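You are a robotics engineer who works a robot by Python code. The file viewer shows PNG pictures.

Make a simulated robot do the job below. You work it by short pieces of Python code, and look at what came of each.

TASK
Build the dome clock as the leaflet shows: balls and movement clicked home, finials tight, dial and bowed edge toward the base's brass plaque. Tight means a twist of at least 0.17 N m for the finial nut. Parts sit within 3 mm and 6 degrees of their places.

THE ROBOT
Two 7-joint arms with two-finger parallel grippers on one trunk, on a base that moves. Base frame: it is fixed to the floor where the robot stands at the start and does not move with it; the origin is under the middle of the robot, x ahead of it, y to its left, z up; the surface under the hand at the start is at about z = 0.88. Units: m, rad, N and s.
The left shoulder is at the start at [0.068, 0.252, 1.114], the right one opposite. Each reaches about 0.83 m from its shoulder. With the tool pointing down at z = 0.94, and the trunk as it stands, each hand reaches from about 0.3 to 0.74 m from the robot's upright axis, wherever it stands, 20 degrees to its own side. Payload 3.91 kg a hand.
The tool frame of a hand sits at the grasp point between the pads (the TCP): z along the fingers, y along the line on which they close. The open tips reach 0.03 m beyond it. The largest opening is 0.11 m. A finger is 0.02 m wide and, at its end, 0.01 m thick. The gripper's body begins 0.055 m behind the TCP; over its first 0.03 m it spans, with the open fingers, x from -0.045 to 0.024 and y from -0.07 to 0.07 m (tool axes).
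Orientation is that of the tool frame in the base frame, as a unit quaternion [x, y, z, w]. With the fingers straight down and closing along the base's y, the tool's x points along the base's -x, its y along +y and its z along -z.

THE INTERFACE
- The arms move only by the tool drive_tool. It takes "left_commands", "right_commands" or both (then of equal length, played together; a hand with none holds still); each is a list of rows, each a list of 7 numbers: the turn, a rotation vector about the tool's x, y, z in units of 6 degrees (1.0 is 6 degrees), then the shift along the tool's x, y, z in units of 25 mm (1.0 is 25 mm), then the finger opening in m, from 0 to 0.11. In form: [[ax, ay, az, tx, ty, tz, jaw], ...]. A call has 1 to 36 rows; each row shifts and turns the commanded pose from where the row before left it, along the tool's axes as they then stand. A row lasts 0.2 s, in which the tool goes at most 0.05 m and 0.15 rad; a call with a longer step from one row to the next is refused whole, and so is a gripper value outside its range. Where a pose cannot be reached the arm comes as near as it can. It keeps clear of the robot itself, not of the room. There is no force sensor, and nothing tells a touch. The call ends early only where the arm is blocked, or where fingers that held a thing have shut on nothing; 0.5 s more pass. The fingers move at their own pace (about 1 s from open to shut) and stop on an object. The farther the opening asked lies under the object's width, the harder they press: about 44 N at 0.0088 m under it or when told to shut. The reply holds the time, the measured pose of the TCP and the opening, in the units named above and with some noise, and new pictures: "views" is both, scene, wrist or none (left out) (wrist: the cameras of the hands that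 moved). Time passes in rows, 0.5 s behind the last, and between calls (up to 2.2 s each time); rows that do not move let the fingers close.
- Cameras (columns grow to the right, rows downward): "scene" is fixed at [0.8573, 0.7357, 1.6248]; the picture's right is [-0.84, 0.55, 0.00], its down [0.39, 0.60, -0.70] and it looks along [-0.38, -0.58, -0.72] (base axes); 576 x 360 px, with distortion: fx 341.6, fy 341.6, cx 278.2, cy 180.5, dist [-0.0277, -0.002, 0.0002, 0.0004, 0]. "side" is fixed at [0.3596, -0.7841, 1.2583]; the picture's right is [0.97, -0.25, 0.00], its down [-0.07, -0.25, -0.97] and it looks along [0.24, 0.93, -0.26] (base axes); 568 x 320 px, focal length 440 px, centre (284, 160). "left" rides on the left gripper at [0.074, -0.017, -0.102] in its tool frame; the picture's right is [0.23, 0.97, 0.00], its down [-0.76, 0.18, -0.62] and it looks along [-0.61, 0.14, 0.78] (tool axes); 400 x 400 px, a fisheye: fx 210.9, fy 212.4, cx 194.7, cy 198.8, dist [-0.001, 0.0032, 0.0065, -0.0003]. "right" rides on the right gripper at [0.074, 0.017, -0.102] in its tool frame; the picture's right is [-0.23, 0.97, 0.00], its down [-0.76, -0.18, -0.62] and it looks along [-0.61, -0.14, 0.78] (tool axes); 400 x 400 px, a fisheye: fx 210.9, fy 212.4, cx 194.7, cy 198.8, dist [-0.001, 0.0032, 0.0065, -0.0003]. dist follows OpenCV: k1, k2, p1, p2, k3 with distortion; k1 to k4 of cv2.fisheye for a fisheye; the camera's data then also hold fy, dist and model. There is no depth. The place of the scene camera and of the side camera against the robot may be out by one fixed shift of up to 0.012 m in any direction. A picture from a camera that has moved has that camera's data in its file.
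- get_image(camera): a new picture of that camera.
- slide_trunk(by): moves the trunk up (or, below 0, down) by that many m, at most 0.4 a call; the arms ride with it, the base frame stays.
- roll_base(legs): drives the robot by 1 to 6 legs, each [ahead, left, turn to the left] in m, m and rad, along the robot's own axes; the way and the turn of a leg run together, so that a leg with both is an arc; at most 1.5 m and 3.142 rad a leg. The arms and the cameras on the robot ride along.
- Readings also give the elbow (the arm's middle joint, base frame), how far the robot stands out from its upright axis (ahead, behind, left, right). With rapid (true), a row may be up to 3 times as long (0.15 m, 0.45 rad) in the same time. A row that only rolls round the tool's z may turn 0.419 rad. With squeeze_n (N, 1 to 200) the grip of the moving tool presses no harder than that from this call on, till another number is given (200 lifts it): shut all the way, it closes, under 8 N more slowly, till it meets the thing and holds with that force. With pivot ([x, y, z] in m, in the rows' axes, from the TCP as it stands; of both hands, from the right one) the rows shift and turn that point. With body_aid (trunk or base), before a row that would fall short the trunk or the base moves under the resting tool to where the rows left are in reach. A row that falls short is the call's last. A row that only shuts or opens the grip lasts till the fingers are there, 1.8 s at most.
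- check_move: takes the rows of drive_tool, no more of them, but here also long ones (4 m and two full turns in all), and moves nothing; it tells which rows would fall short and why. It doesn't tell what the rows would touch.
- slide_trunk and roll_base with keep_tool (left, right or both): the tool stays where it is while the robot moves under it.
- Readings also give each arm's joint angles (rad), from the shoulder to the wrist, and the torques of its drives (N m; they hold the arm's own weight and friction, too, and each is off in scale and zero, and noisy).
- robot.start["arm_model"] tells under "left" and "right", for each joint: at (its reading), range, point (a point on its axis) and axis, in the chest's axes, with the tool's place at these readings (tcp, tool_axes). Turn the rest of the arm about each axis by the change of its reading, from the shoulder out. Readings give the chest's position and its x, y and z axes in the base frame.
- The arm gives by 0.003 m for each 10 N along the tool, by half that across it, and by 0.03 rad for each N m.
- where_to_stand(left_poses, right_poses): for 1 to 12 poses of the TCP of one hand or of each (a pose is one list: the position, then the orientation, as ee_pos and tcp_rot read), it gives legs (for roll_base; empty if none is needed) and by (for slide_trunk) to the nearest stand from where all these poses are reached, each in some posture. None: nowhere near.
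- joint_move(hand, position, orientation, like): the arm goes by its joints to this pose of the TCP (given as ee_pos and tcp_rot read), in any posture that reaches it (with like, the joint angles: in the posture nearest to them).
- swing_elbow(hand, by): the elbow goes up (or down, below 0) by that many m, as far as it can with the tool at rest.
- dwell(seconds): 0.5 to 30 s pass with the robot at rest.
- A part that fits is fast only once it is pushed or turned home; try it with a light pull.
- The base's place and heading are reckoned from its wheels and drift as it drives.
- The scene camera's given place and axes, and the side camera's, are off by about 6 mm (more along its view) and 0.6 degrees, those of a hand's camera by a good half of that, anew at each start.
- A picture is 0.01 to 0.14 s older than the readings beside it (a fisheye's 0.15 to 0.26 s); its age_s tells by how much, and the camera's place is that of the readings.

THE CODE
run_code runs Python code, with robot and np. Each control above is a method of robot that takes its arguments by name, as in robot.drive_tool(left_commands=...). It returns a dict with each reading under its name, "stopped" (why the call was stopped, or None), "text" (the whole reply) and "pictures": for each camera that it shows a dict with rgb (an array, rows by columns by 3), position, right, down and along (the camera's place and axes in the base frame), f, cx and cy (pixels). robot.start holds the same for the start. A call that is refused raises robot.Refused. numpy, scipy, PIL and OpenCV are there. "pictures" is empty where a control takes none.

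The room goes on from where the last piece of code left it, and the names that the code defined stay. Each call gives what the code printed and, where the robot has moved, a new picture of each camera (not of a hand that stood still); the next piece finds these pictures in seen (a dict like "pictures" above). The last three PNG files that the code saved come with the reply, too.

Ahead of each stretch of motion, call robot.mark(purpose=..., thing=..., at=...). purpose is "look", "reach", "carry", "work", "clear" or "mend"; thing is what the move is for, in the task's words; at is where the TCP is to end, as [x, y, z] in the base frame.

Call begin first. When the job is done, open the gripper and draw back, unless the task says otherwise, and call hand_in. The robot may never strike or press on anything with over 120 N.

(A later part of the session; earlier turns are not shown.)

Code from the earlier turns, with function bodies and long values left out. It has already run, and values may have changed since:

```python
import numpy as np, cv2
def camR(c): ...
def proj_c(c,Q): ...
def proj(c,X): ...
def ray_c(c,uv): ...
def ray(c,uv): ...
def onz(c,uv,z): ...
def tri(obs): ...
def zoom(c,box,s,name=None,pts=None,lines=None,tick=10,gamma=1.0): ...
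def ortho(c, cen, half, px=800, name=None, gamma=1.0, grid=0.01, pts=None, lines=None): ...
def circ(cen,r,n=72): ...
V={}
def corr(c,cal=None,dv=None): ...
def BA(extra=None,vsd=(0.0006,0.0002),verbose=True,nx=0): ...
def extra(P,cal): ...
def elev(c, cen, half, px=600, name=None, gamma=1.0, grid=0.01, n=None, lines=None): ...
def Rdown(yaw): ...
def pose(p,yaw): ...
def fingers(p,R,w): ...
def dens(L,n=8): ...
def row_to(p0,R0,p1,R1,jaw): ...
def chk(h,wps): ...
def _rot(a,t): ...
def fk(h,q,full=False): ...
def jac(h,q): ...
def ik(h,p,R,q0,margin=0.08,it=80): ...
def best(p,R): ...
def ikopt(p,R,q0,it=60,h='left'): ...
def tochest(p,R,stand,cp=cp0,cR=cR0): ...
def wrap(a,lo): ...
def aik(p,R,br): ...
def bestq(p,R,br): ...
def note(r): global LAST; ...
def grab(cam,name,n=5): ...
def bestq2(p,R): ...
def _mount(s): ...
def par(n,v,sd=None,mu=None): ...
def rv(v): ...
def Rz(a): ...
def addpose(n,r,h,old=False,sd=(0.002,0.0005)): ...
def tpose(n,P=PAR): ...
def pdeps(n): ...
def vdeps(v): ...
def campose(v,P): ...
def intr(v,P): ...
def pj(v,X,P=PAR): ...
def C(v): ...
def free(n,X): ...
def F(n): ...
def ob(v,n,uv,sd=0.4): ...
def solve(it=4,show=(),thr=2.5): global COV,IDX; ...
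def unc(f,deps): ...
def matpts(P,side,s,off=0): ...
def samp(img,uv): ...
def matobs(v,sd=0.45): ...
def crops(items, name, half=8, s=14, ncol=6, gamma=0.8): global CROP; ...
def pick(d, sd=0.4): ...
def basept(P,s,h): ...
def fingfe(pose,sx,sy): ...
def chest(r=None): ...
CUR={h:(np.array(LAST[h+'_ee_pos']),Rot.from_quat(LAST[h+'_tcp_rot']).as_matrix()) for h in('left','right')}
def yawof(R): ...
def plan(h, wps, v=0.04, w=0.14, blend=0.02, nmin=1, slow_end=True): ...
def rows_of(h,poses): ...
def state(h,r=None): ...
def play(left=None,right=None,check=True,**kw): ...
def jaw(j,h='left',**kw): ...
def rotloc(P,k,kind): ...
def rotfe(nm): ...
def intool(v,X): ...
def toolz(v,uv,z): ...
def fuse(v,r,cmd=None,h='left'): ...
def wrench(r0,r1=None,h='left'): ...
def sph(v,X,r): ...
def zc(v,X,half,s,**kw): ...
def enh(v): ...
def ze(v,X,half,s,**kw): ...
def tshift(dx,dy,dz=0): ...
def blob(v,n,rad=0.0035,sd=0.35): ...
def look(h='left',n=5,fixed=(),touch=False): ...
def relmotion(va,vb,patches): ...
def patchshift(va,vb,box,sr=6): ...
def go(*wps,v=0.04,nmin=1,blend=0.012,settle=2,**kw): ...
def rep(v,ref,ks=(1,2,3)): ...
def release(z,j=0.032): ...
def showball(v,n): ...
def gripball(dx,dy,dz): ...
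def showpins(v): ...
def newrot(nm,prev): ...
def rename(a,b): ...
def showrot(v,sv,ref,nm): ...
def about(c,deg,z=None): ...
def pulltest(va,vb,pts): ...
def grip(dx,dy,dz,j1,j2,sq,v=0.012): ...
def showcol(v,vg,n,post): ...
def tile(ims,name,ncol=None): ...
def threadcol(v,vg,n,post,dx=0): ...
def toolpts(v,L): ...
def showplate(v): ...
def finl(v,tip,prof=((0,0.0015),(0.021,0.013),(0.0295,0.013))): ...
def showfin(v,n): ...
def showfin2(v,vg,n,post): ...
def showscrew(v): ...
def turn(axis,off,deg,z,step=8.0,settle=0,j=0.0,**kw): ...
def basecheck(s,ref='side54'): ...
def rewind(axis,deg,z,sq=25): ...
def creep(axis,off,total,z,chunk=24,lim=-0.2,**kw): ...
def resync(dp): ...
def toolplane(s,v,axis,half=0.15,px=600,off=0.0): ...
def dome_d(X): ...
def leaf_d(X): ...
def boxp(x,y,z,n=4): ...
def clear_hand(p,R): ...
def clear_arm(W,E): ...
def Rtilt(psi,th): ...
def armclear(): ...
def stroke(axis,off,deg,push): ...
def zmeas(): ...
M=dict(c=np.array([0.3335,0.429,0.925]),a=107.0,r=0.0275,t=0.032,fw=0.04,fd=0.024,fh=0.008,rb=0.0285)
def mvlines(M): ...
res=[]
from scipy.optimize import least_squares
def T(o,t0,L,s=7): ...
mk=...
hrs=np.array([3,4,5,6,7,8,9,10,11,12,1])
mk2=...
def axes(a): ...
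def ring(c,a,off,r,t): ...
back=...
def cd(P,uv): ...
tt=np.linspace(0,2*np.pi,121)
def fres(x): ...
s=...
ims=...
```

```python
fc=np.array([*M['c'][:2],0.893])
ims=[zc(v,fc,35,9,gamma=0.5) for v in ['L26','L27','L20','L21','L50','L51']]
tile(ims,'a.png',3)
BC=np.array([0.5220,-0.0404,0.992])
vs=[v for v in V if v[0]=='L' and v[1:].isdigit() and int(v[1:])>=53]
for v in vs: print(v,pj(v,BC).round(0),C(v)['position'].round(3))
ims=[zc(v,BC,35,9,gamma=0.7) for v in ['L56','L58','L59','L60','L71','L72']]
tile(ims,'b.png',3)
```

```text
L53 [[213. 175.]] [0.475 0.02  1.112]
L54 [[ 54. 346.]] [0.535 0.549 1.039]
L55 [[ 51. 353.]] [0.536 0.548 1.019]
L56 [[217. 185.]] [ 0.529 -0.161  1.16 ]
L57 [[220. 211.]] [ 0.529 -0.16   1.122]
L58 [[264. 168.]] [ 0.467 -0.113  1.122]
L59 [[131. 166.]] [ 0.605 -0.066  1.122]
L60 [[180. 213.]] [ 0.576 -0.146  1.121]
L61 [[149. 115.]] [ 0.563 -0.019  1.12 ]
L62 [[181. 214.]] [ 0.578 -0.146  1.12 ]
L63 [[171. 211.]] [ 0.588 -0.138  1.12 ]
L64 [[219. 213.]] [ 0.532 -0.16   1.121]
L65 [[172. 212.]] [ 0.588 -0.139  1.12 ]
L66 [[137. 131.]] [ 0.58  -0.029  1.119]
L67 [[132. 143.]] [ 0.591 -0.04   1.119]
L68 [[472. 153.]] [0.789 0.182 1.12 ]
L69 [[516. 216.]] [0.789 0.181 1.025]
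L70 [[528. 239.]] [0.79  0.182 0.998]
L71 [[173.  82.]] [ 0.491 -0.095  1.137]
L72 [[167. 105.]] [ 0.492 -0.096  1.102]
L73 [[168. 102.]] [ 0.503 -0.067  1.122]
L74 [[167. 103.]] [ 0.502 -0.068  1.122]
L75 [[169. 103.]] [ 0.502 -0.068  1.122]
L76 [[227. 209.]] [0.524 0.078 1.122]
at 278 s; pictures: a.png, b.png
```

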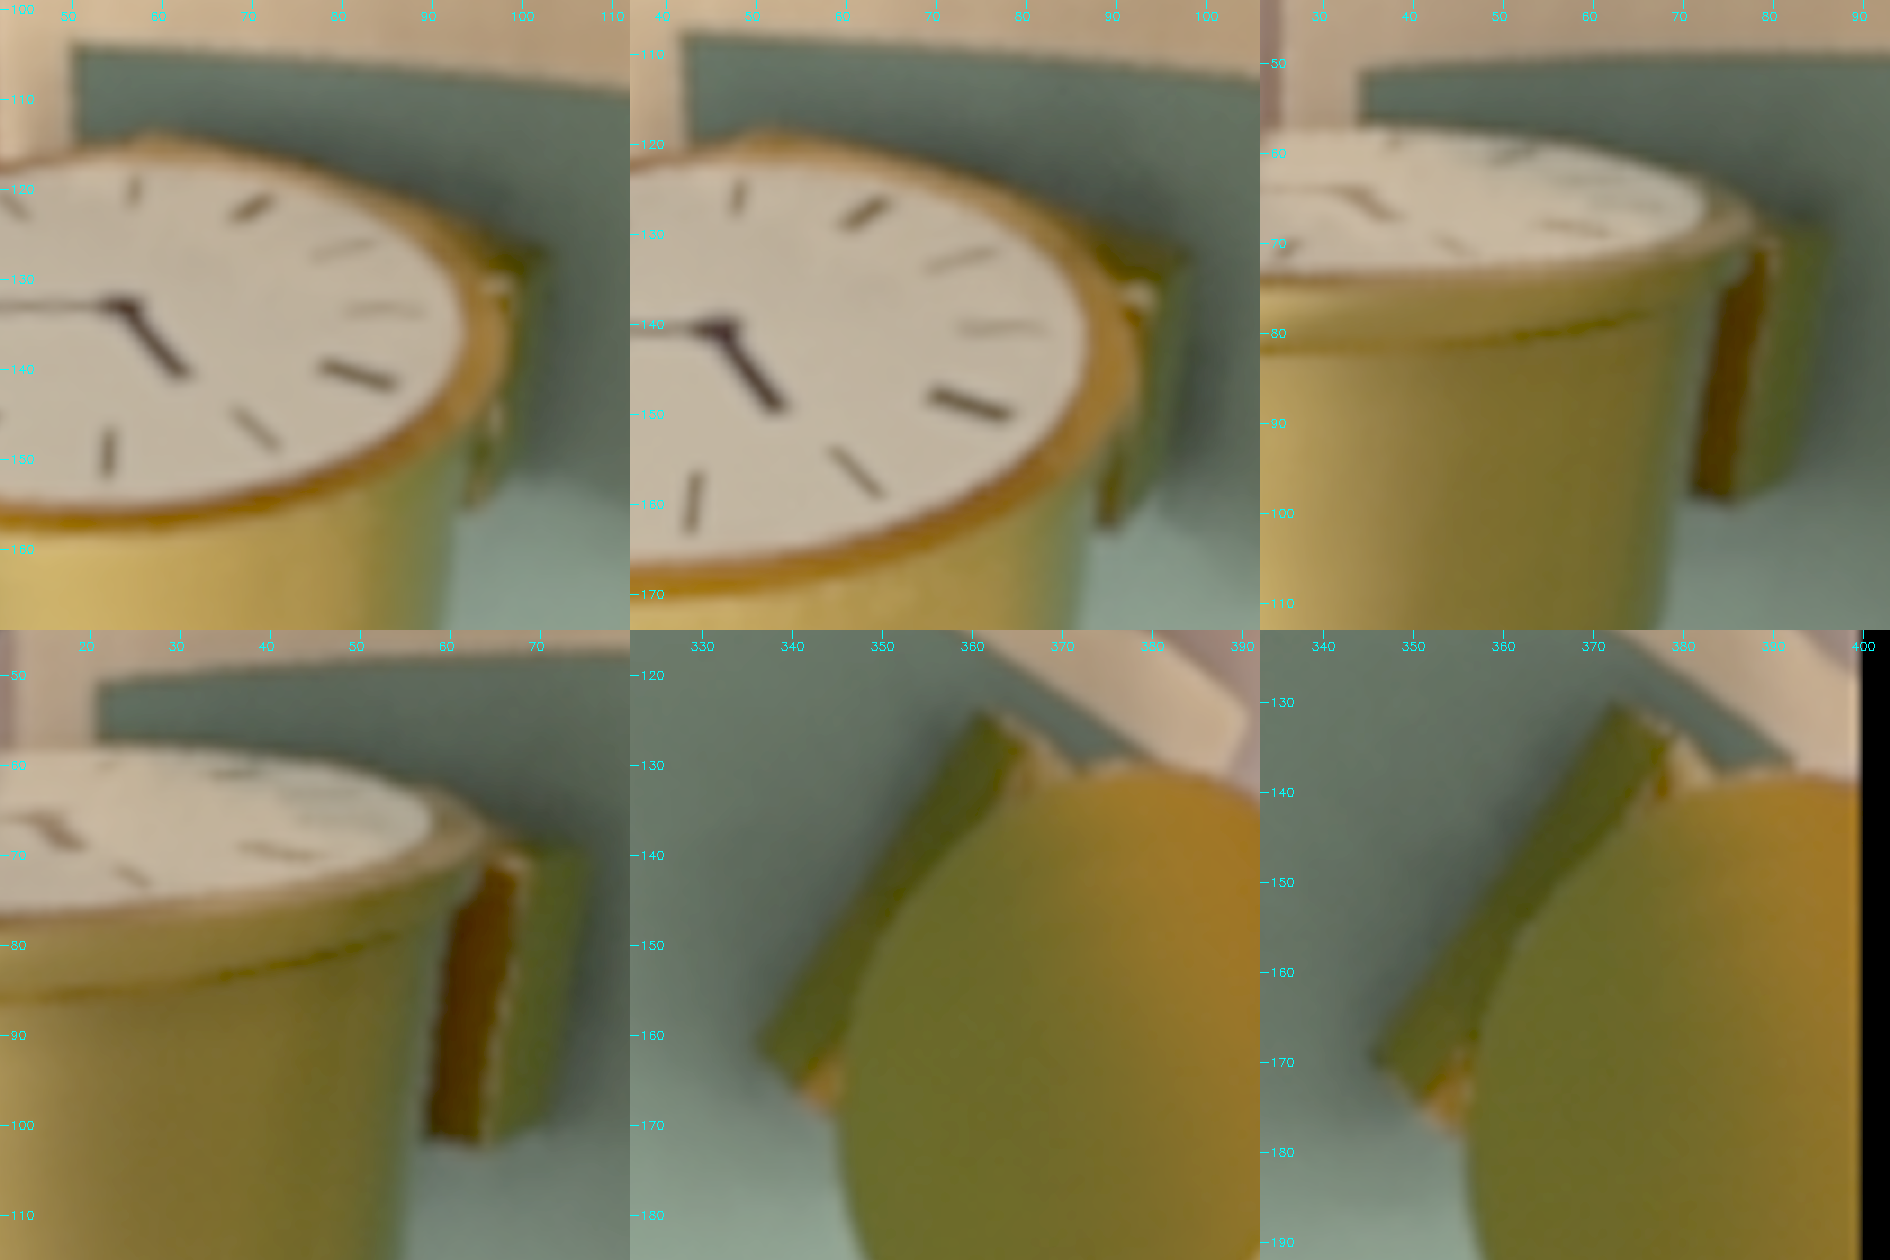

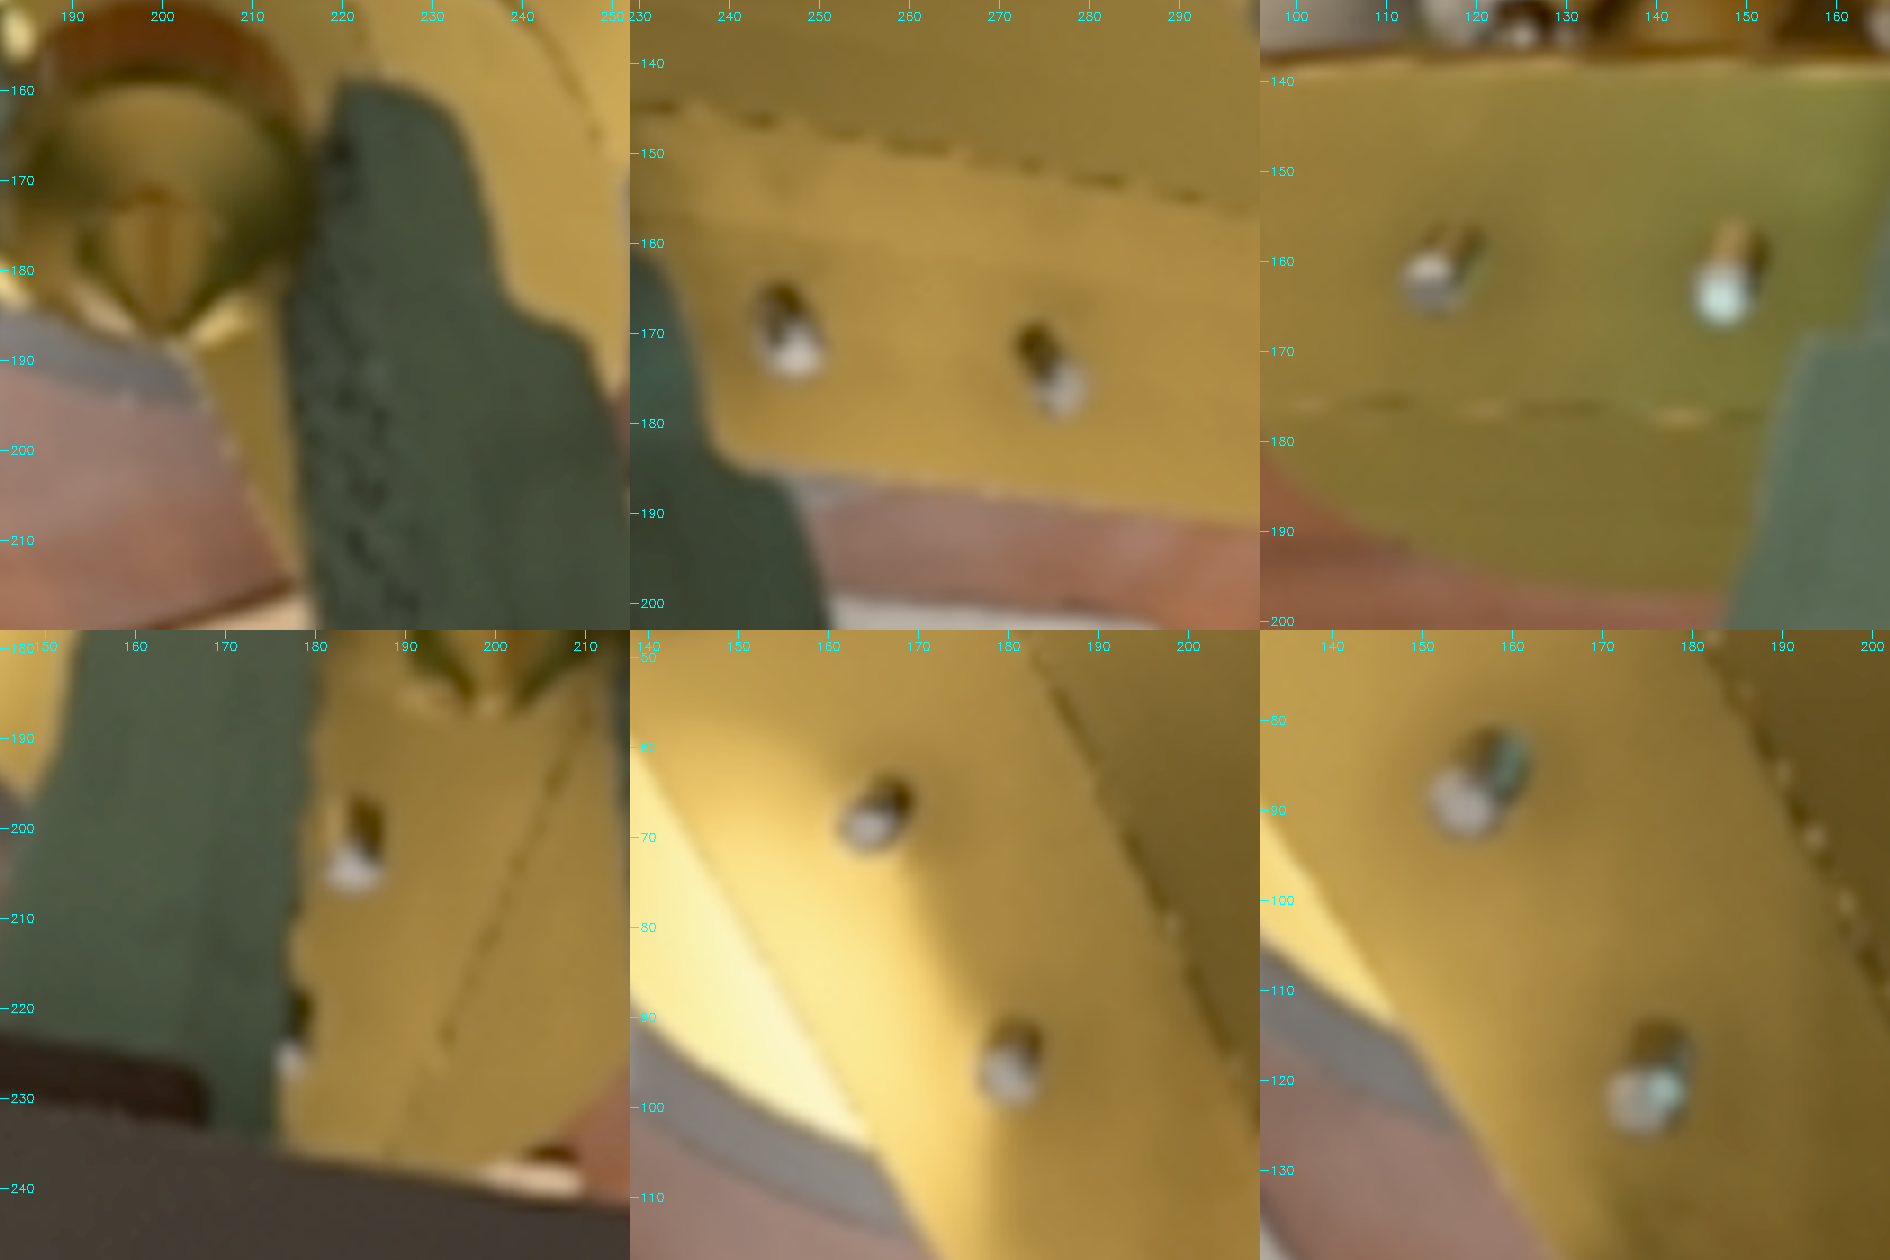

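```python
pinR=[('L58',T((229,133),(630,0),(796,353),9)),('L59',T((96,131),(1260,0),(1723,295),9)),('L60',T((145,178),(0,630),(354,868),9)),('L71',T((138,47),(630,630),(869,823),9)),('L72',T((132,70),(1260,630),(1466,801),9))]
pinL=[('L58',T((229,133),(630,0),(1062,391),9)),('L59',T((96,131),(1260,0),(1434,282),9)),('L71',T((138,47),(630,630),(1010,1073),9)),('L72',T((132,70),(1260,630),(1646,1098),9))]
def tri2(obs,x0):
    f=lambda x: np.concatenate([pj(v,x)[0]-uv for v,uv in obs]); s=least_squares(f,x0,x_scale=0.001); return s.x,f(s.x).round(1)
PR,e=tri2(pinR,BC); print(PR.round(4),e); PL,e=tri2(pinL,BC); print(PL.round(4),e)
print('mid',((PR+PL)/2).round(4),'dist',np.linalg.norm(PR-PL),'ang',np.degrees(np.arctan2(*(PL-PR)[1::-1])))
# foot corners: (side i: -1 is +x side, j: +1 front, h)
fo=[('L26',T((42,99),(0,0),(551,252),9),-1,1,0),('L26',T((42,99),(0,0),(512,283),9),-1,1,1),('L26',T((42,99),(0,0),(480,515),9),-1,-1,1),('L26',T((42,99),(0,0),(160,130),9),1,1,0),
('L21',T((10,45),(0,630),(590,846),9),-1,1,0),('L21',T((10,45),(0,630),(530,857),9),-1,1,1),('L21',T((10,45),(0,630),(487,1147),9),-1,-1,1),('L21',T((10,45),(0,630),(545,1125),9),-1,-1,0),
('L20',T((23,43),(1260,0),(1830,222),9),-1,1,0),('L20',T((23,43),(1260,0),(1780,238),9),-1,1,1),('L20',T((23,43),(1260,0),(1738,505),9),-1,-1,1),('L20',T((23,43),(1260,0),(1790,487),9),-1,-1,0),
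('L50',T((322,115),(630,630),(983,705),9),1,-1,0),('L50',T((322,115),(630,630),(1025,735),9),1,-1,1),('L50',T((322,115),(630,630),(755,1050),9),-1,-1,0),('L50',T((322,115),(630,630),(797,1090),9),-1,-1,1),
('L51',T((333,122),(1260,630),(1615,700),9),1,-1,0),('L51',T((333,122),(1260,630),(1675,735),9),1,-1,1),('L51',T((333,122),(1260,630),(1370,1060),9),-1,-1,0),('L51',T((333,122),(1260,630),(1420,1103),9),-1,-1,1)]
def ffoot(x):
    ax,u,z=axes(x[3]); return np.concatenate([pj(v,x[:3]+i*x[4]/2*u+j*x[5]/2*ax+h*x[6]*z)[0]-uv for v,uv,i,j,h in fo]+[[(x[2]-0.8885)/0.0005]])
s=least_squares(ffoot,[*M['c'][:2],0.8885,np.radians(98),0.038,0.022,0.008],x_scale=[.001]*3+[.02]+[.001]*3)
print(s.x.round(4),np.degrees(s.x[3]),ffoot(s.x).round(1))
ax,u,_=axes(np.radians(M['a'])); print('foot - drum: along dial',(s.x[:3]-M['c'])@ax,'side',(s.x[:3]-M['c'])@u)
FOOT=s.x.copy()
print(LAST['text'][:1500])
print(robot.start['arm_model']['left'])
```

```text
[ 0.5266 -0.0524  0.9943] [ 0.6 -2.7 -0.   1.7 -1.3 -1.  -1.3  0.5 -0.8  0.5]
[ 0.5211 -0.0278  0.9917] [ 1.2 -4.5 -0.3  1.1 -2.5  1.  -2.   0.4]
mid [ 0.5238 -0.0401  0.993 ] dist 0.025346249725057238 ang 102.60155499759152
[0.3342 0.4286 0.8891 1.7161 0.0411 0.0217 0.0087] 98.3259648968223 [ 0.5 -0.8  0.5 -0.1  0.2 -0.7 -1.   0.3 -0.  -0.3 -0.2  0.1 -0.1  0.2 -0.1 -0.7  0.4  0.7  0.3  0.3 -0.3  0.1 -0.5 -0.7 -0.7 -0.   0.8  0.6 -0.6 -0.7 -0.3
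 -0.  -0.3 -0.3 -0.2  0.3 -0.3 -0.8 -0.5  0.1  1.2]
foot - drum: along dial -0.0002585360505712536 side -9.876304012447127e-05
t: 278.3
left_ee_pos: [0.5096, 0.0056, 1.0228]
left_tcp_rot: [0.854, 0.52, 0.0, 0.0]
left_gripper_width: 0.0224
left_joint angles: [1.974, 0.745, -1.85, 2.004, 1.618, -1.37, -0.459]
left_joint torques: [14.02, -0.85, 10.06, -1.35, 0.22, -0.01, -0.39]
left_elbow: [0.4841, 0.3072, 1.2722]
right_ee_pos: [0.3086, -0.2186, 1.092]
right_tcp_rot: [0.174, 0.985, -0.001, 0.0]
right_gripper_width: 0.1099
right_joint angles: [1.868, 0.565, -1.468, 2.281, 1.7, -1.641, 1.724]
right_joint torques: [13.77, 0.59, 8.66, -0.93, -0.15, 0.01, -0.14]
right_elbow: [0.2211, -0.5133, 1.2559]
left joints allow a turn about the tool's z of: [2.443, -3.491]
trunk travel left (down, up): [-0.488, 0.026]
robot x, y, heading: [0.0603, -0.0216, -0.352]
stands out: [0.472, 0.28, 0.527, 0.468]
chest position: [0.0628, -0.0241, 1.2394]
chest axes: [[0.9135, -0.3341, -0.2322], [0.3435, 0.9392, 0.0], [0.218, -0.0797, 0.9727]]
{'at': [0.51609, 2.19737, 0.61331, 2.16578, 2.42845, -1.63712, 0.82729], 'range': [[-1.15192, 2.96706], [-0.40143, 2.56563], [-2.56563, 2.56563], [0.03491, 2.51327], [-2.86234, 2.86234], [-2.00713, 2.00713], [-3.00197, 3.00197]], 'point': [[0.02, 0.182, 0.0], [0.02, 0.252, 0.0], [-0.0089, 0.3329, 0.0509], [-0.0618, 0.5115, 0.194], [-0.0058, 0.4538, 0.258], [0.1113, 0.3006, 0.3383], [0.1377, 0.3005, 0.2901]], 'axis': [[0.0, -1.0, 0.0], [0.8698, 0.0, 0.4934], [0.2893, -0.8101, -0.51], [0.8275, 0.4794, -0.2921], [-0.5606, 0.7335, -0.3842], [-0.6456, -0.6777, -0.352], [-0.4804, 0.002, 0.8771]], 'slides': [False, False, False, False, False, False, False], 'tcp': [0.2025, 0.3002, 0.1717], 'tool_axes': [[-0.8771, -0.0012, -0.4804], [-0.0001, 1.0, -0.0024], [0.4804, -0.002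, -0.8771]]}
at 278 s; pictures: none, as the robot has not moved
```

```python
h=np.radians(106.); PU=np.array([np.cos(h),np.sin(h),0]); B0=np.array([0.5220,-0.0404,0])
pts=[B0+s_*0.0125*PU+[0,0,z] for s_ in(-1,1) for z in(0.9876,0.995)]+[F('pLt'),F('pRt')]
print(F('pLt'),F('pRt'))
ims=[zc(v,BC,62,5,gamma=0.7,pts=pj(v,pts)) for v in ['L53','L71','L72','L73','L76','L61']]
tile(ims,'a.png',3)
ims=[zc(v,BC,45,10,gamma=0.7,pts=pj(v,pts)) for v in ['side54','side68']]+[zc(v,BC,45,10,gamma=0.7,pts=pj(v,pts)) for v in ['scene54','scene68']]
tile(ims,'b.png',2)
tile([zoom(V[v],(0,0,400,260),2) for v in('L50','L51','L71','L72')],'c.png',2)
```

```text
[0.5089 0.0057 0.9979] [ 0.5354 -0.0864  0.9979]
at 278 s; pictures: a.png, b.png, c.png
```

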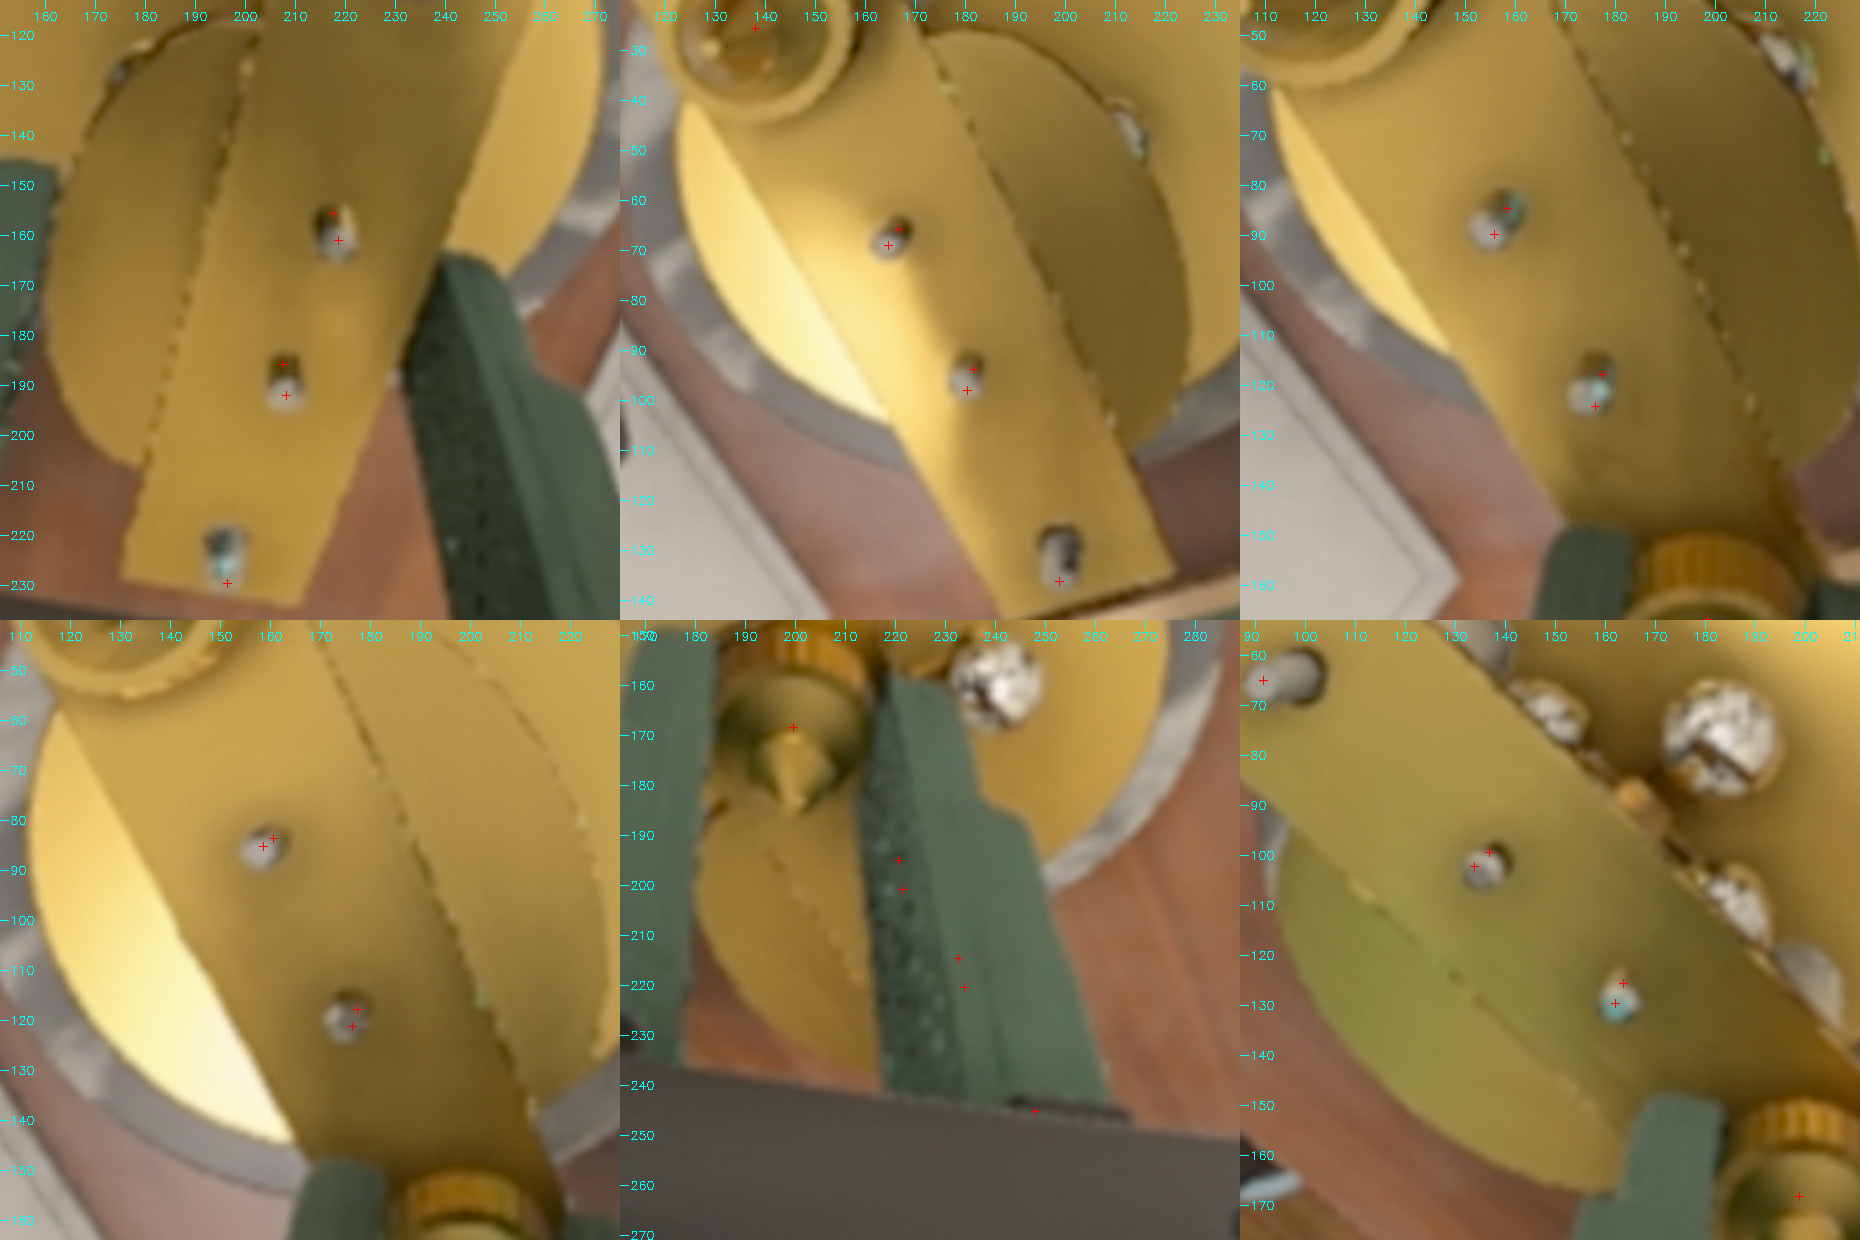

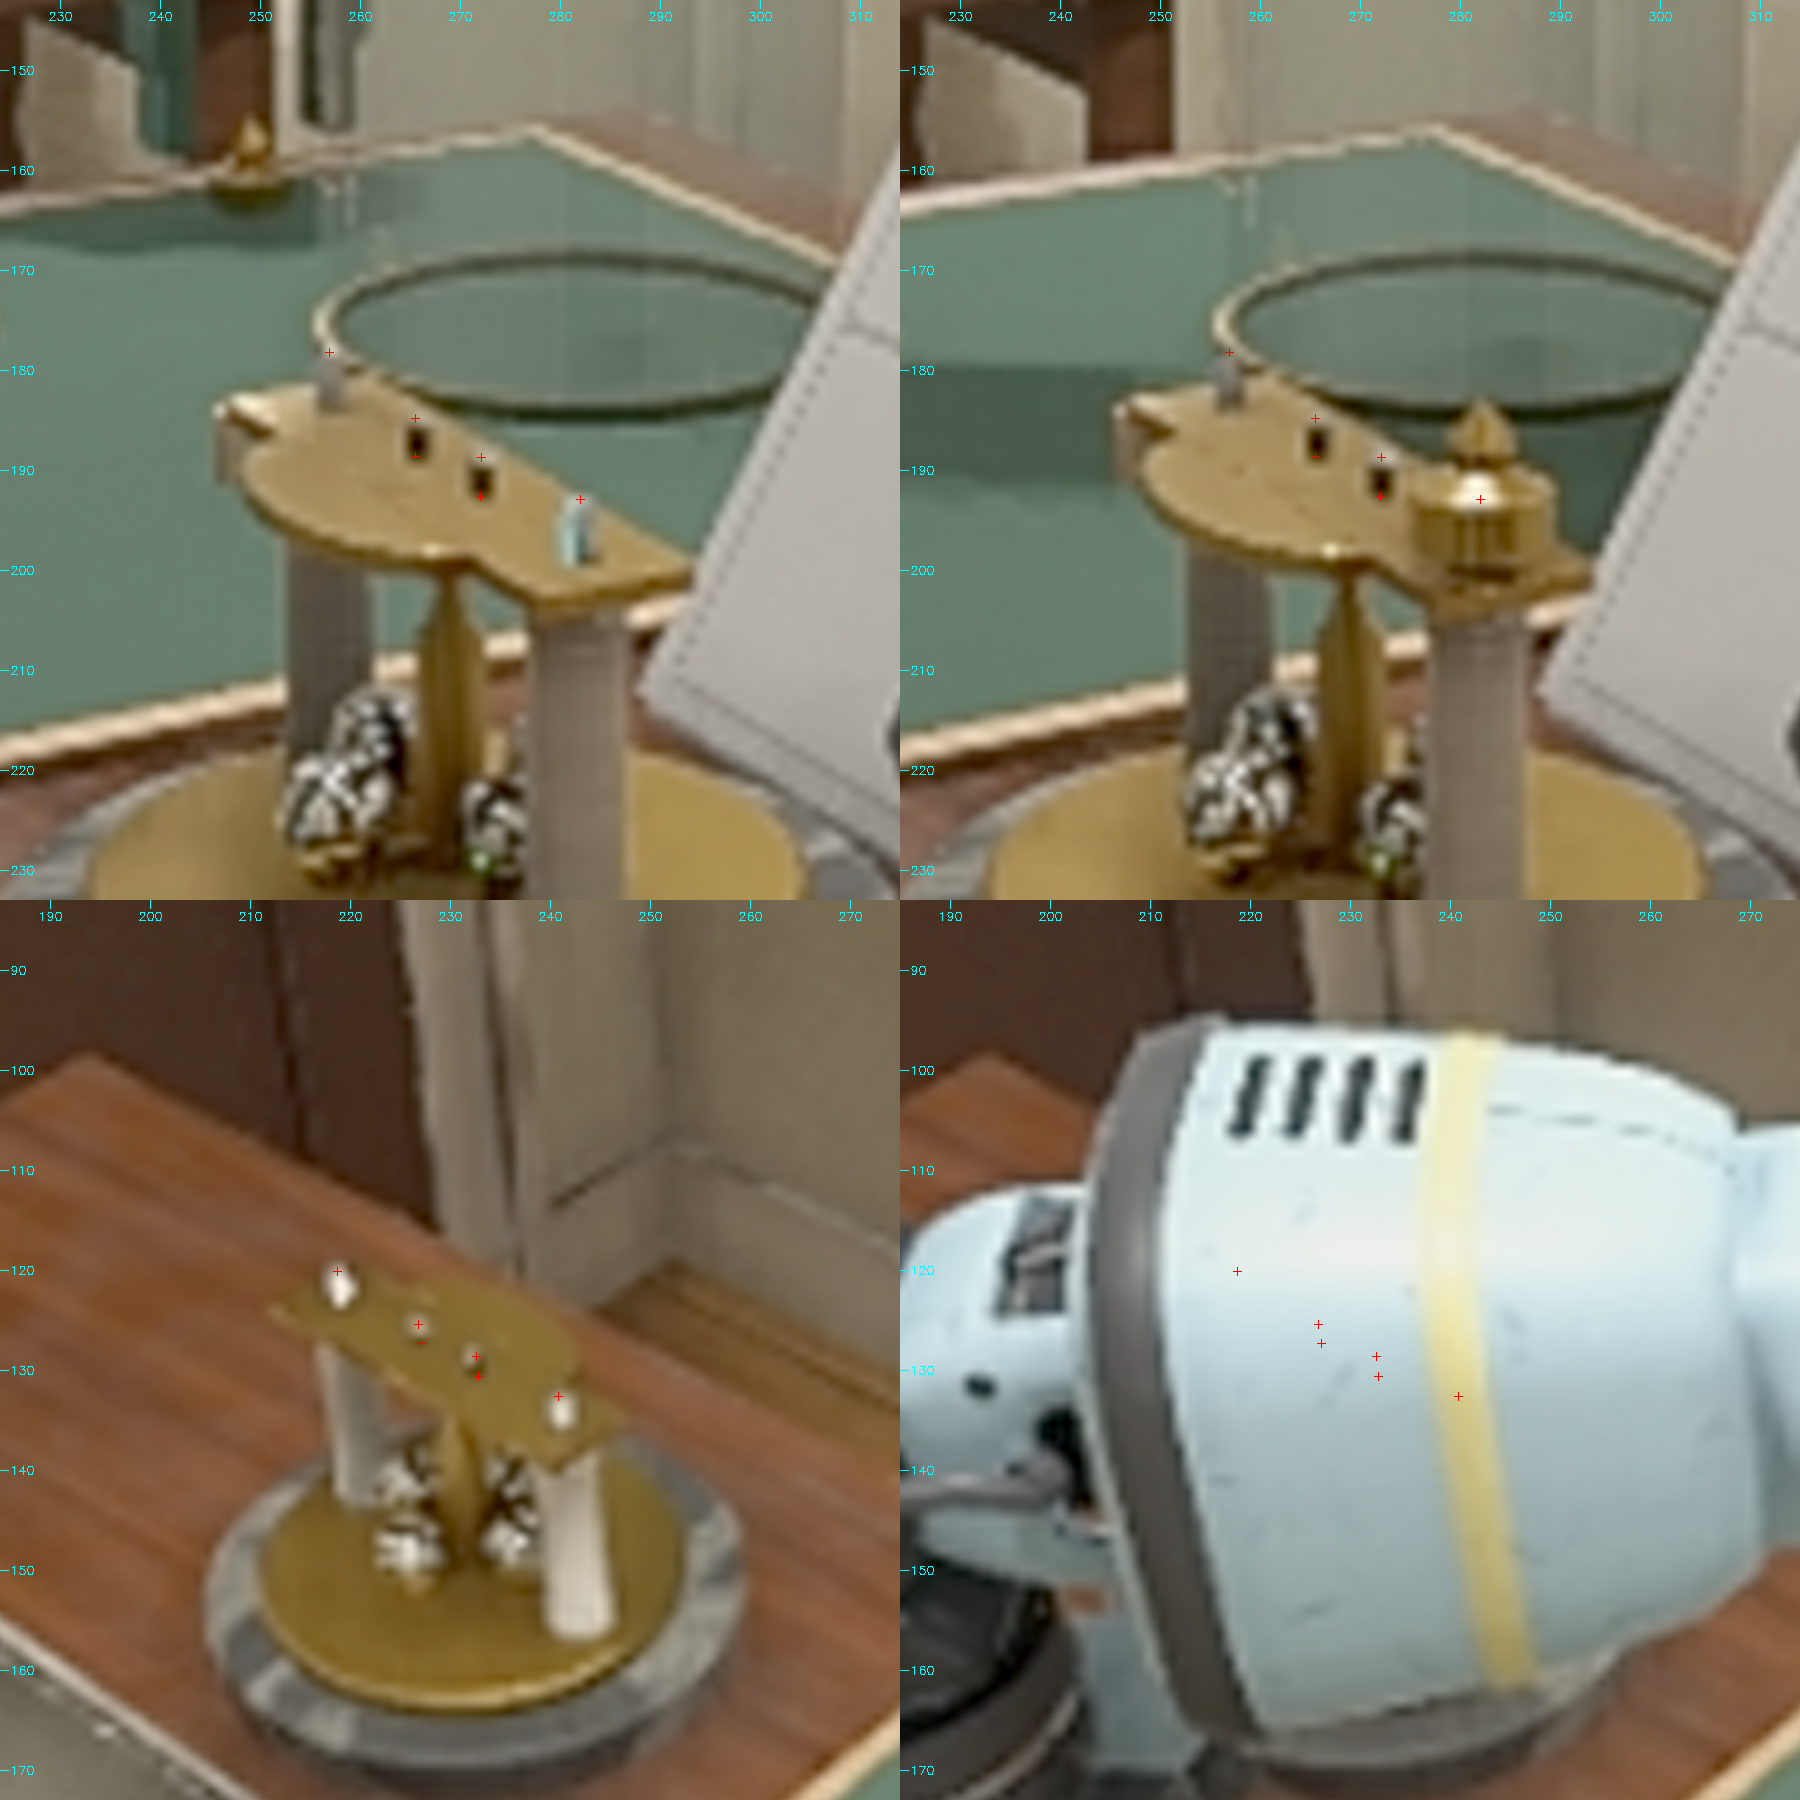

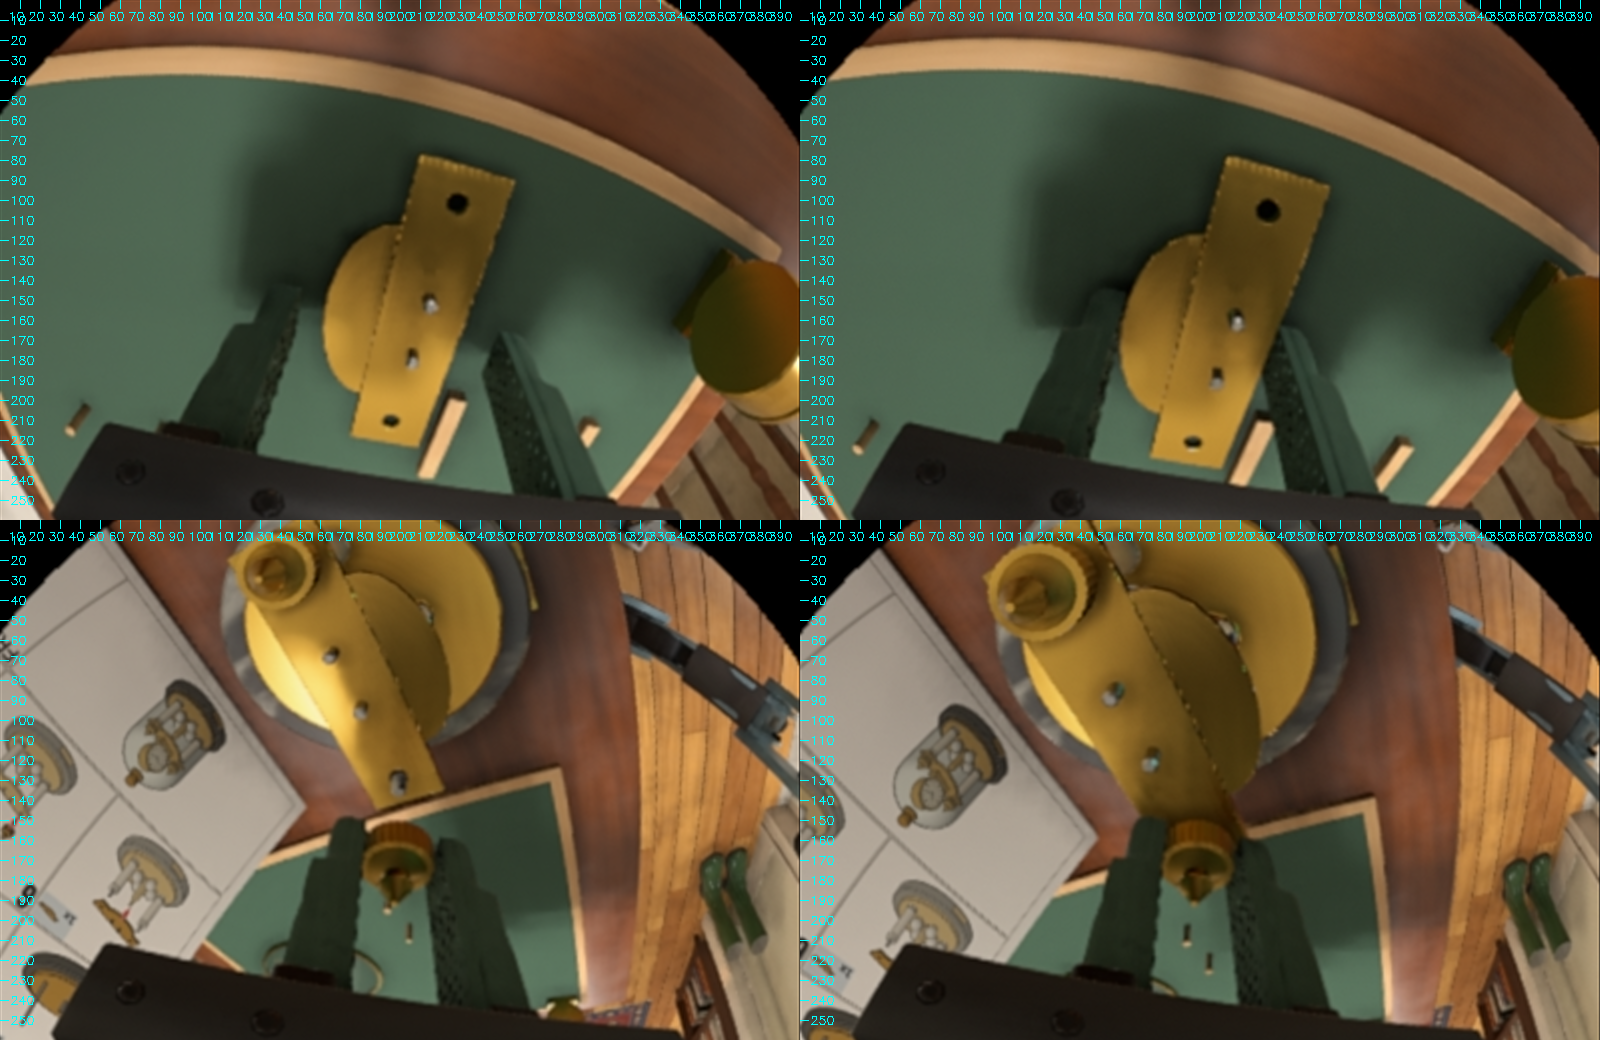

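```python
axm,um,_=axes(np.radians(M['a'])); PSI=M['a']-180
G=M['c']-0.003*axm+np.array([0,0,0.0177])
p=CUR['left'][0].copy(); print(p,G,PSI)
robot.mark(purpose='clear',thing='finial',at=[float(p[0]),float(p[1]),1.06])
R=CUR['left'][1]
P=[(p,R,0.036)]+plan('left',[((p[0],p[1],1.058),None,0.036)],v=0.02,slow_end=False)
P=[(a,b,0.036) for a,b,_ in P]
print([(a.round(4),j) for a,b,j in P])
play(left=P,squeeze_n=35)
robot.mark(purpose='reach',thing='movement',at=[float(x) for x in G])
go(((0.47,0.10,1.06),-109,0.05),((0.375,0.34,1.012),-86,0.072),((G[0],G[1],0.995),PSI,0.072),v=0.045,blend=0.03)
print(LAST['text'][:420])
v=look(fixed=('side','scene'))
M.update(fw=0.041,fd=0.022,fh=0.0085,z0=0.889)
tile([zc(v,M['c'],70,6,gamma=0.7,lines=[pj(v,l) for l in mvlines(M)]),zc(v,M['c'],70,6,gamma=0.6)],'a.png')
print(intool(v,M['c']))
```

```text
[0.5099 0.0055 1.0225] [0.3345 0.4258 0.9436] -81.80416807958375
[(array([0.5099, 0.0055, 1.0225]), 0.036), (array([0.5099, 0.0055, 1.0322]), 0.036), (array([0.5099, 0.0055, 1.05  ]), 0.036), (array([0.5099, 0.0055, 1.058 ]), 0.036)]
t 279.8 4 rows left p [ 508.4    5.6 1058.3] err [-1.5  0.1  0.3] rot err(mrad) [-1.  2.  5.] yaw -117.7 w 36.5 q [ 2.03  0.75 -1.8   2.01  1.68 -1.43 -0.48] tau [14.43 -0.65 10.16 -1.95  0.23 -0.11  0.  ]
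Traceback (most recent call last):
  File "code110", line 11, in <module>
    go(((0.47,0.10,1.06),-109,0.05),((0.375,0.34,1.012),-86,0.072),((G[0],G[1],0.995),PSI,0.072),v=0.045,blend=0.03)
    ~~^^^^^^^^^^^^^^^^^^^^^^^^^^^^^^^^^^^^^^^^^^^^^^^^^^^^^^^^^^^^^^^^^^^^^^^^^^^^^^^^^^^^^^^^^^^^^^^^^^^^^^^^^^^^^^
  File "code40", line 8, in go
    P=plan('left',wps,v=v,nmin=nmin,blend=blend); return play(left=P+[P[-1]]*settle,**kw)
                                                         ~~~~^^^^^^^^^^^^^^^^^^^^^^^^^^^^
RuntimeError: left hand would fall short: row 6, 7, 8, 9 (row 6: joint 4 at its end (1 is at the shoulder); short by 0.007 m and 0.017 rad; another posture of the arm reaches the last pose; with body_aid the robot looks for a place from which the rows are in reach)
at 280 s; pictures: scene, left, side
```

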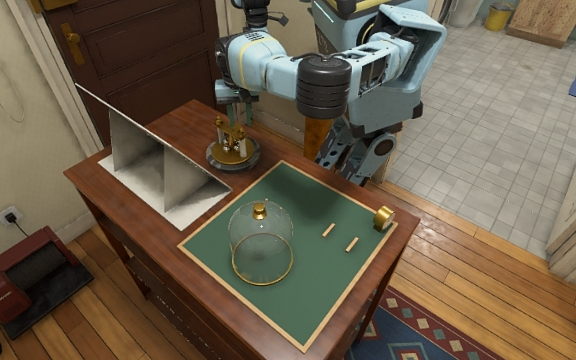

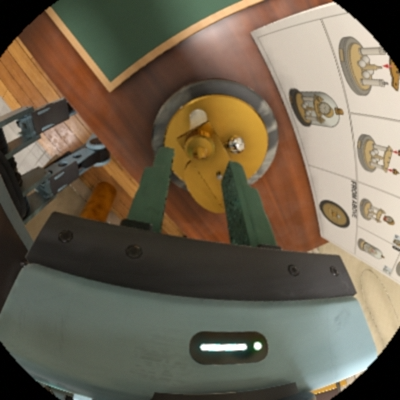

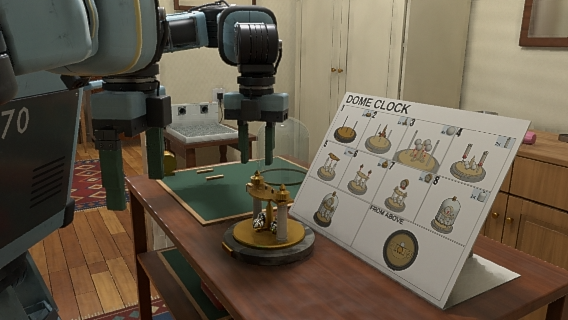

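```python
wps=[((0.478,0.19,1.045),-103,0.055),((0.425,0.345,1.012),-88,0.072),((G[0],G[1],0.995),PSI,0.072)]
P=plan('left',wps,v=0.045,blend=0.04)
for a,b,j in P: print(a.round(3),round(np.hypot(a[0]-0.171,a[1]-0.206),3),np.round(clear_hand(a,b),3))
assert min(min(clear_hand(a,b)) for a,b,j in P)>0.025
go(*wps,v=0.045,blend=0.04)
v=look(fixed=('side','scene'))
M.update(fw=0.041,fd=0.022,fh=0.0085,z0=0.889)
tile([zc(v,M['c'],70,6,gamma=0.7,lines=[pj(v,l) for l in mvlines(M)]),zc(v,M['c'],70,6,gamma=0.6)],'a.png')
print(intool(v,M['c']))
```

```text
[0.506 0.029 1.056] 0.379 [0.215 0.132]
[0.498 0.072 1.053] 0.354 [0.189 0.126]
[0.491 0.114 1.05 ] 0.333 [0.167 0.124]
[0.484 0.157 1.047] 0.316 [0.147 0.137]
[0.474 0.199 1.042] 0.303 [0.119 0.158]
[0.461 0.239 1.035] 0.292 [0.101 0.188]
[0.447 0.28  1.026] 0.286 [0.093 0.221]
[0.433 0.319 1.017] 0.285 [0.097 0.257]
[0.411 0.354 1.01 ] 0.282 [0.112 0.296]
[0.381 0.384 1.004] 0.275 [0.139 0.337]
[0.349 0.413 0.998] 0.273 [0.173 0.378]
[0.334 0.426 0.995] 0.274 [0.189 0.397]
t 282.7 14 rows left p [332.2 425.2 994.6] err [-2.3 -0.6 -0.4] rot err(mrad) [-3. -3.  3.] yaw -81.6 w 72.0 q [ 1.99  2.44 -1.82  2.44  1.38 -1.58 -1.06] tau [-6.06 -1.62  7.94  0.08 -0.01 -0.12  0.  ]
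L77 mat pts 23 [] fit-cmd mm [-1.5 -0.9  0.2] mrad [-1.7 -2.2  0.8]
[0.0038 0.0015 0.0692]
at 283 s; pictures: scene, left, side, a.png
```

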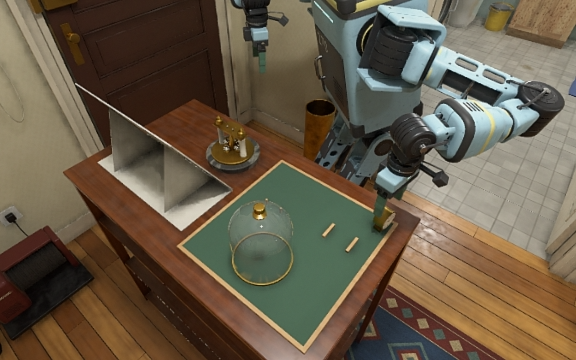

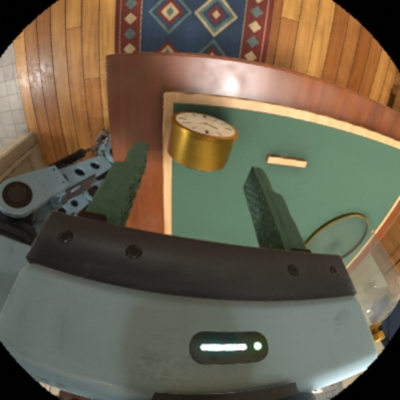

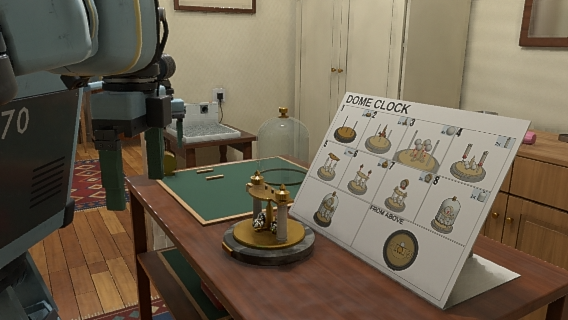

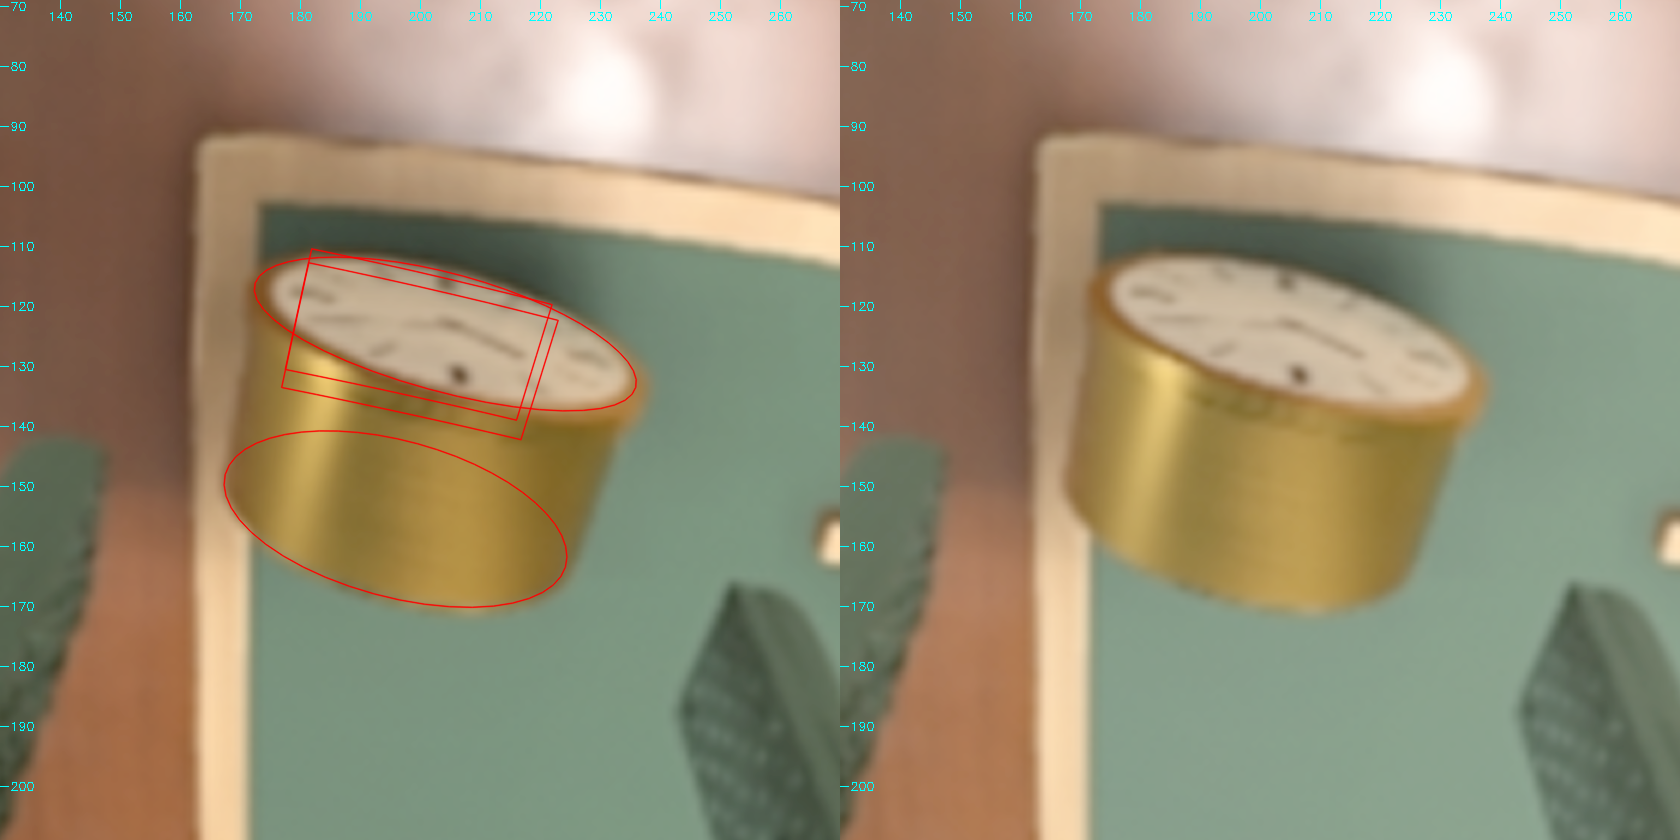

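```python
grip(0.0008,0.0017,0.0515,0.066,0.060,35,v=0.018)
v=look(fixed=('side',))
tile([zc(v,M['c'],70,6,gamma=0.7,lines=[pj(v,l) for l in mvlines(M)],pts=pj(v,ring(M['c'],np.radians(M['a']),M['t']/2,0.0195,np.arange(12)*np.pi/6))),zc(v,M['c'],70,6,gamma=0.6)],'a.png')
print(intool(v,M['c']))
```

```text
t 284.8 6 rows left p [333.  426.7 943.1] err [-3.1 -0.2 -0.4] rot err(mrad) [-3. -0.  3.] yaw -81.6 w 55.0 q [ 1.9   2.39 -1.99  2.38  1.26 -1.38 -1.03] tau [-5.48 -0.93  7.92  0.14  0.14  0.02 -0.04]
L78 mat pts 15 [] fit-cmd mm [-1.8 -0.  -0. ] mrad [-1.6  0.2  2.9]
[0.002  0.0001 0.0175]
at 285 s; pictures: scene, left, side, a.png
```

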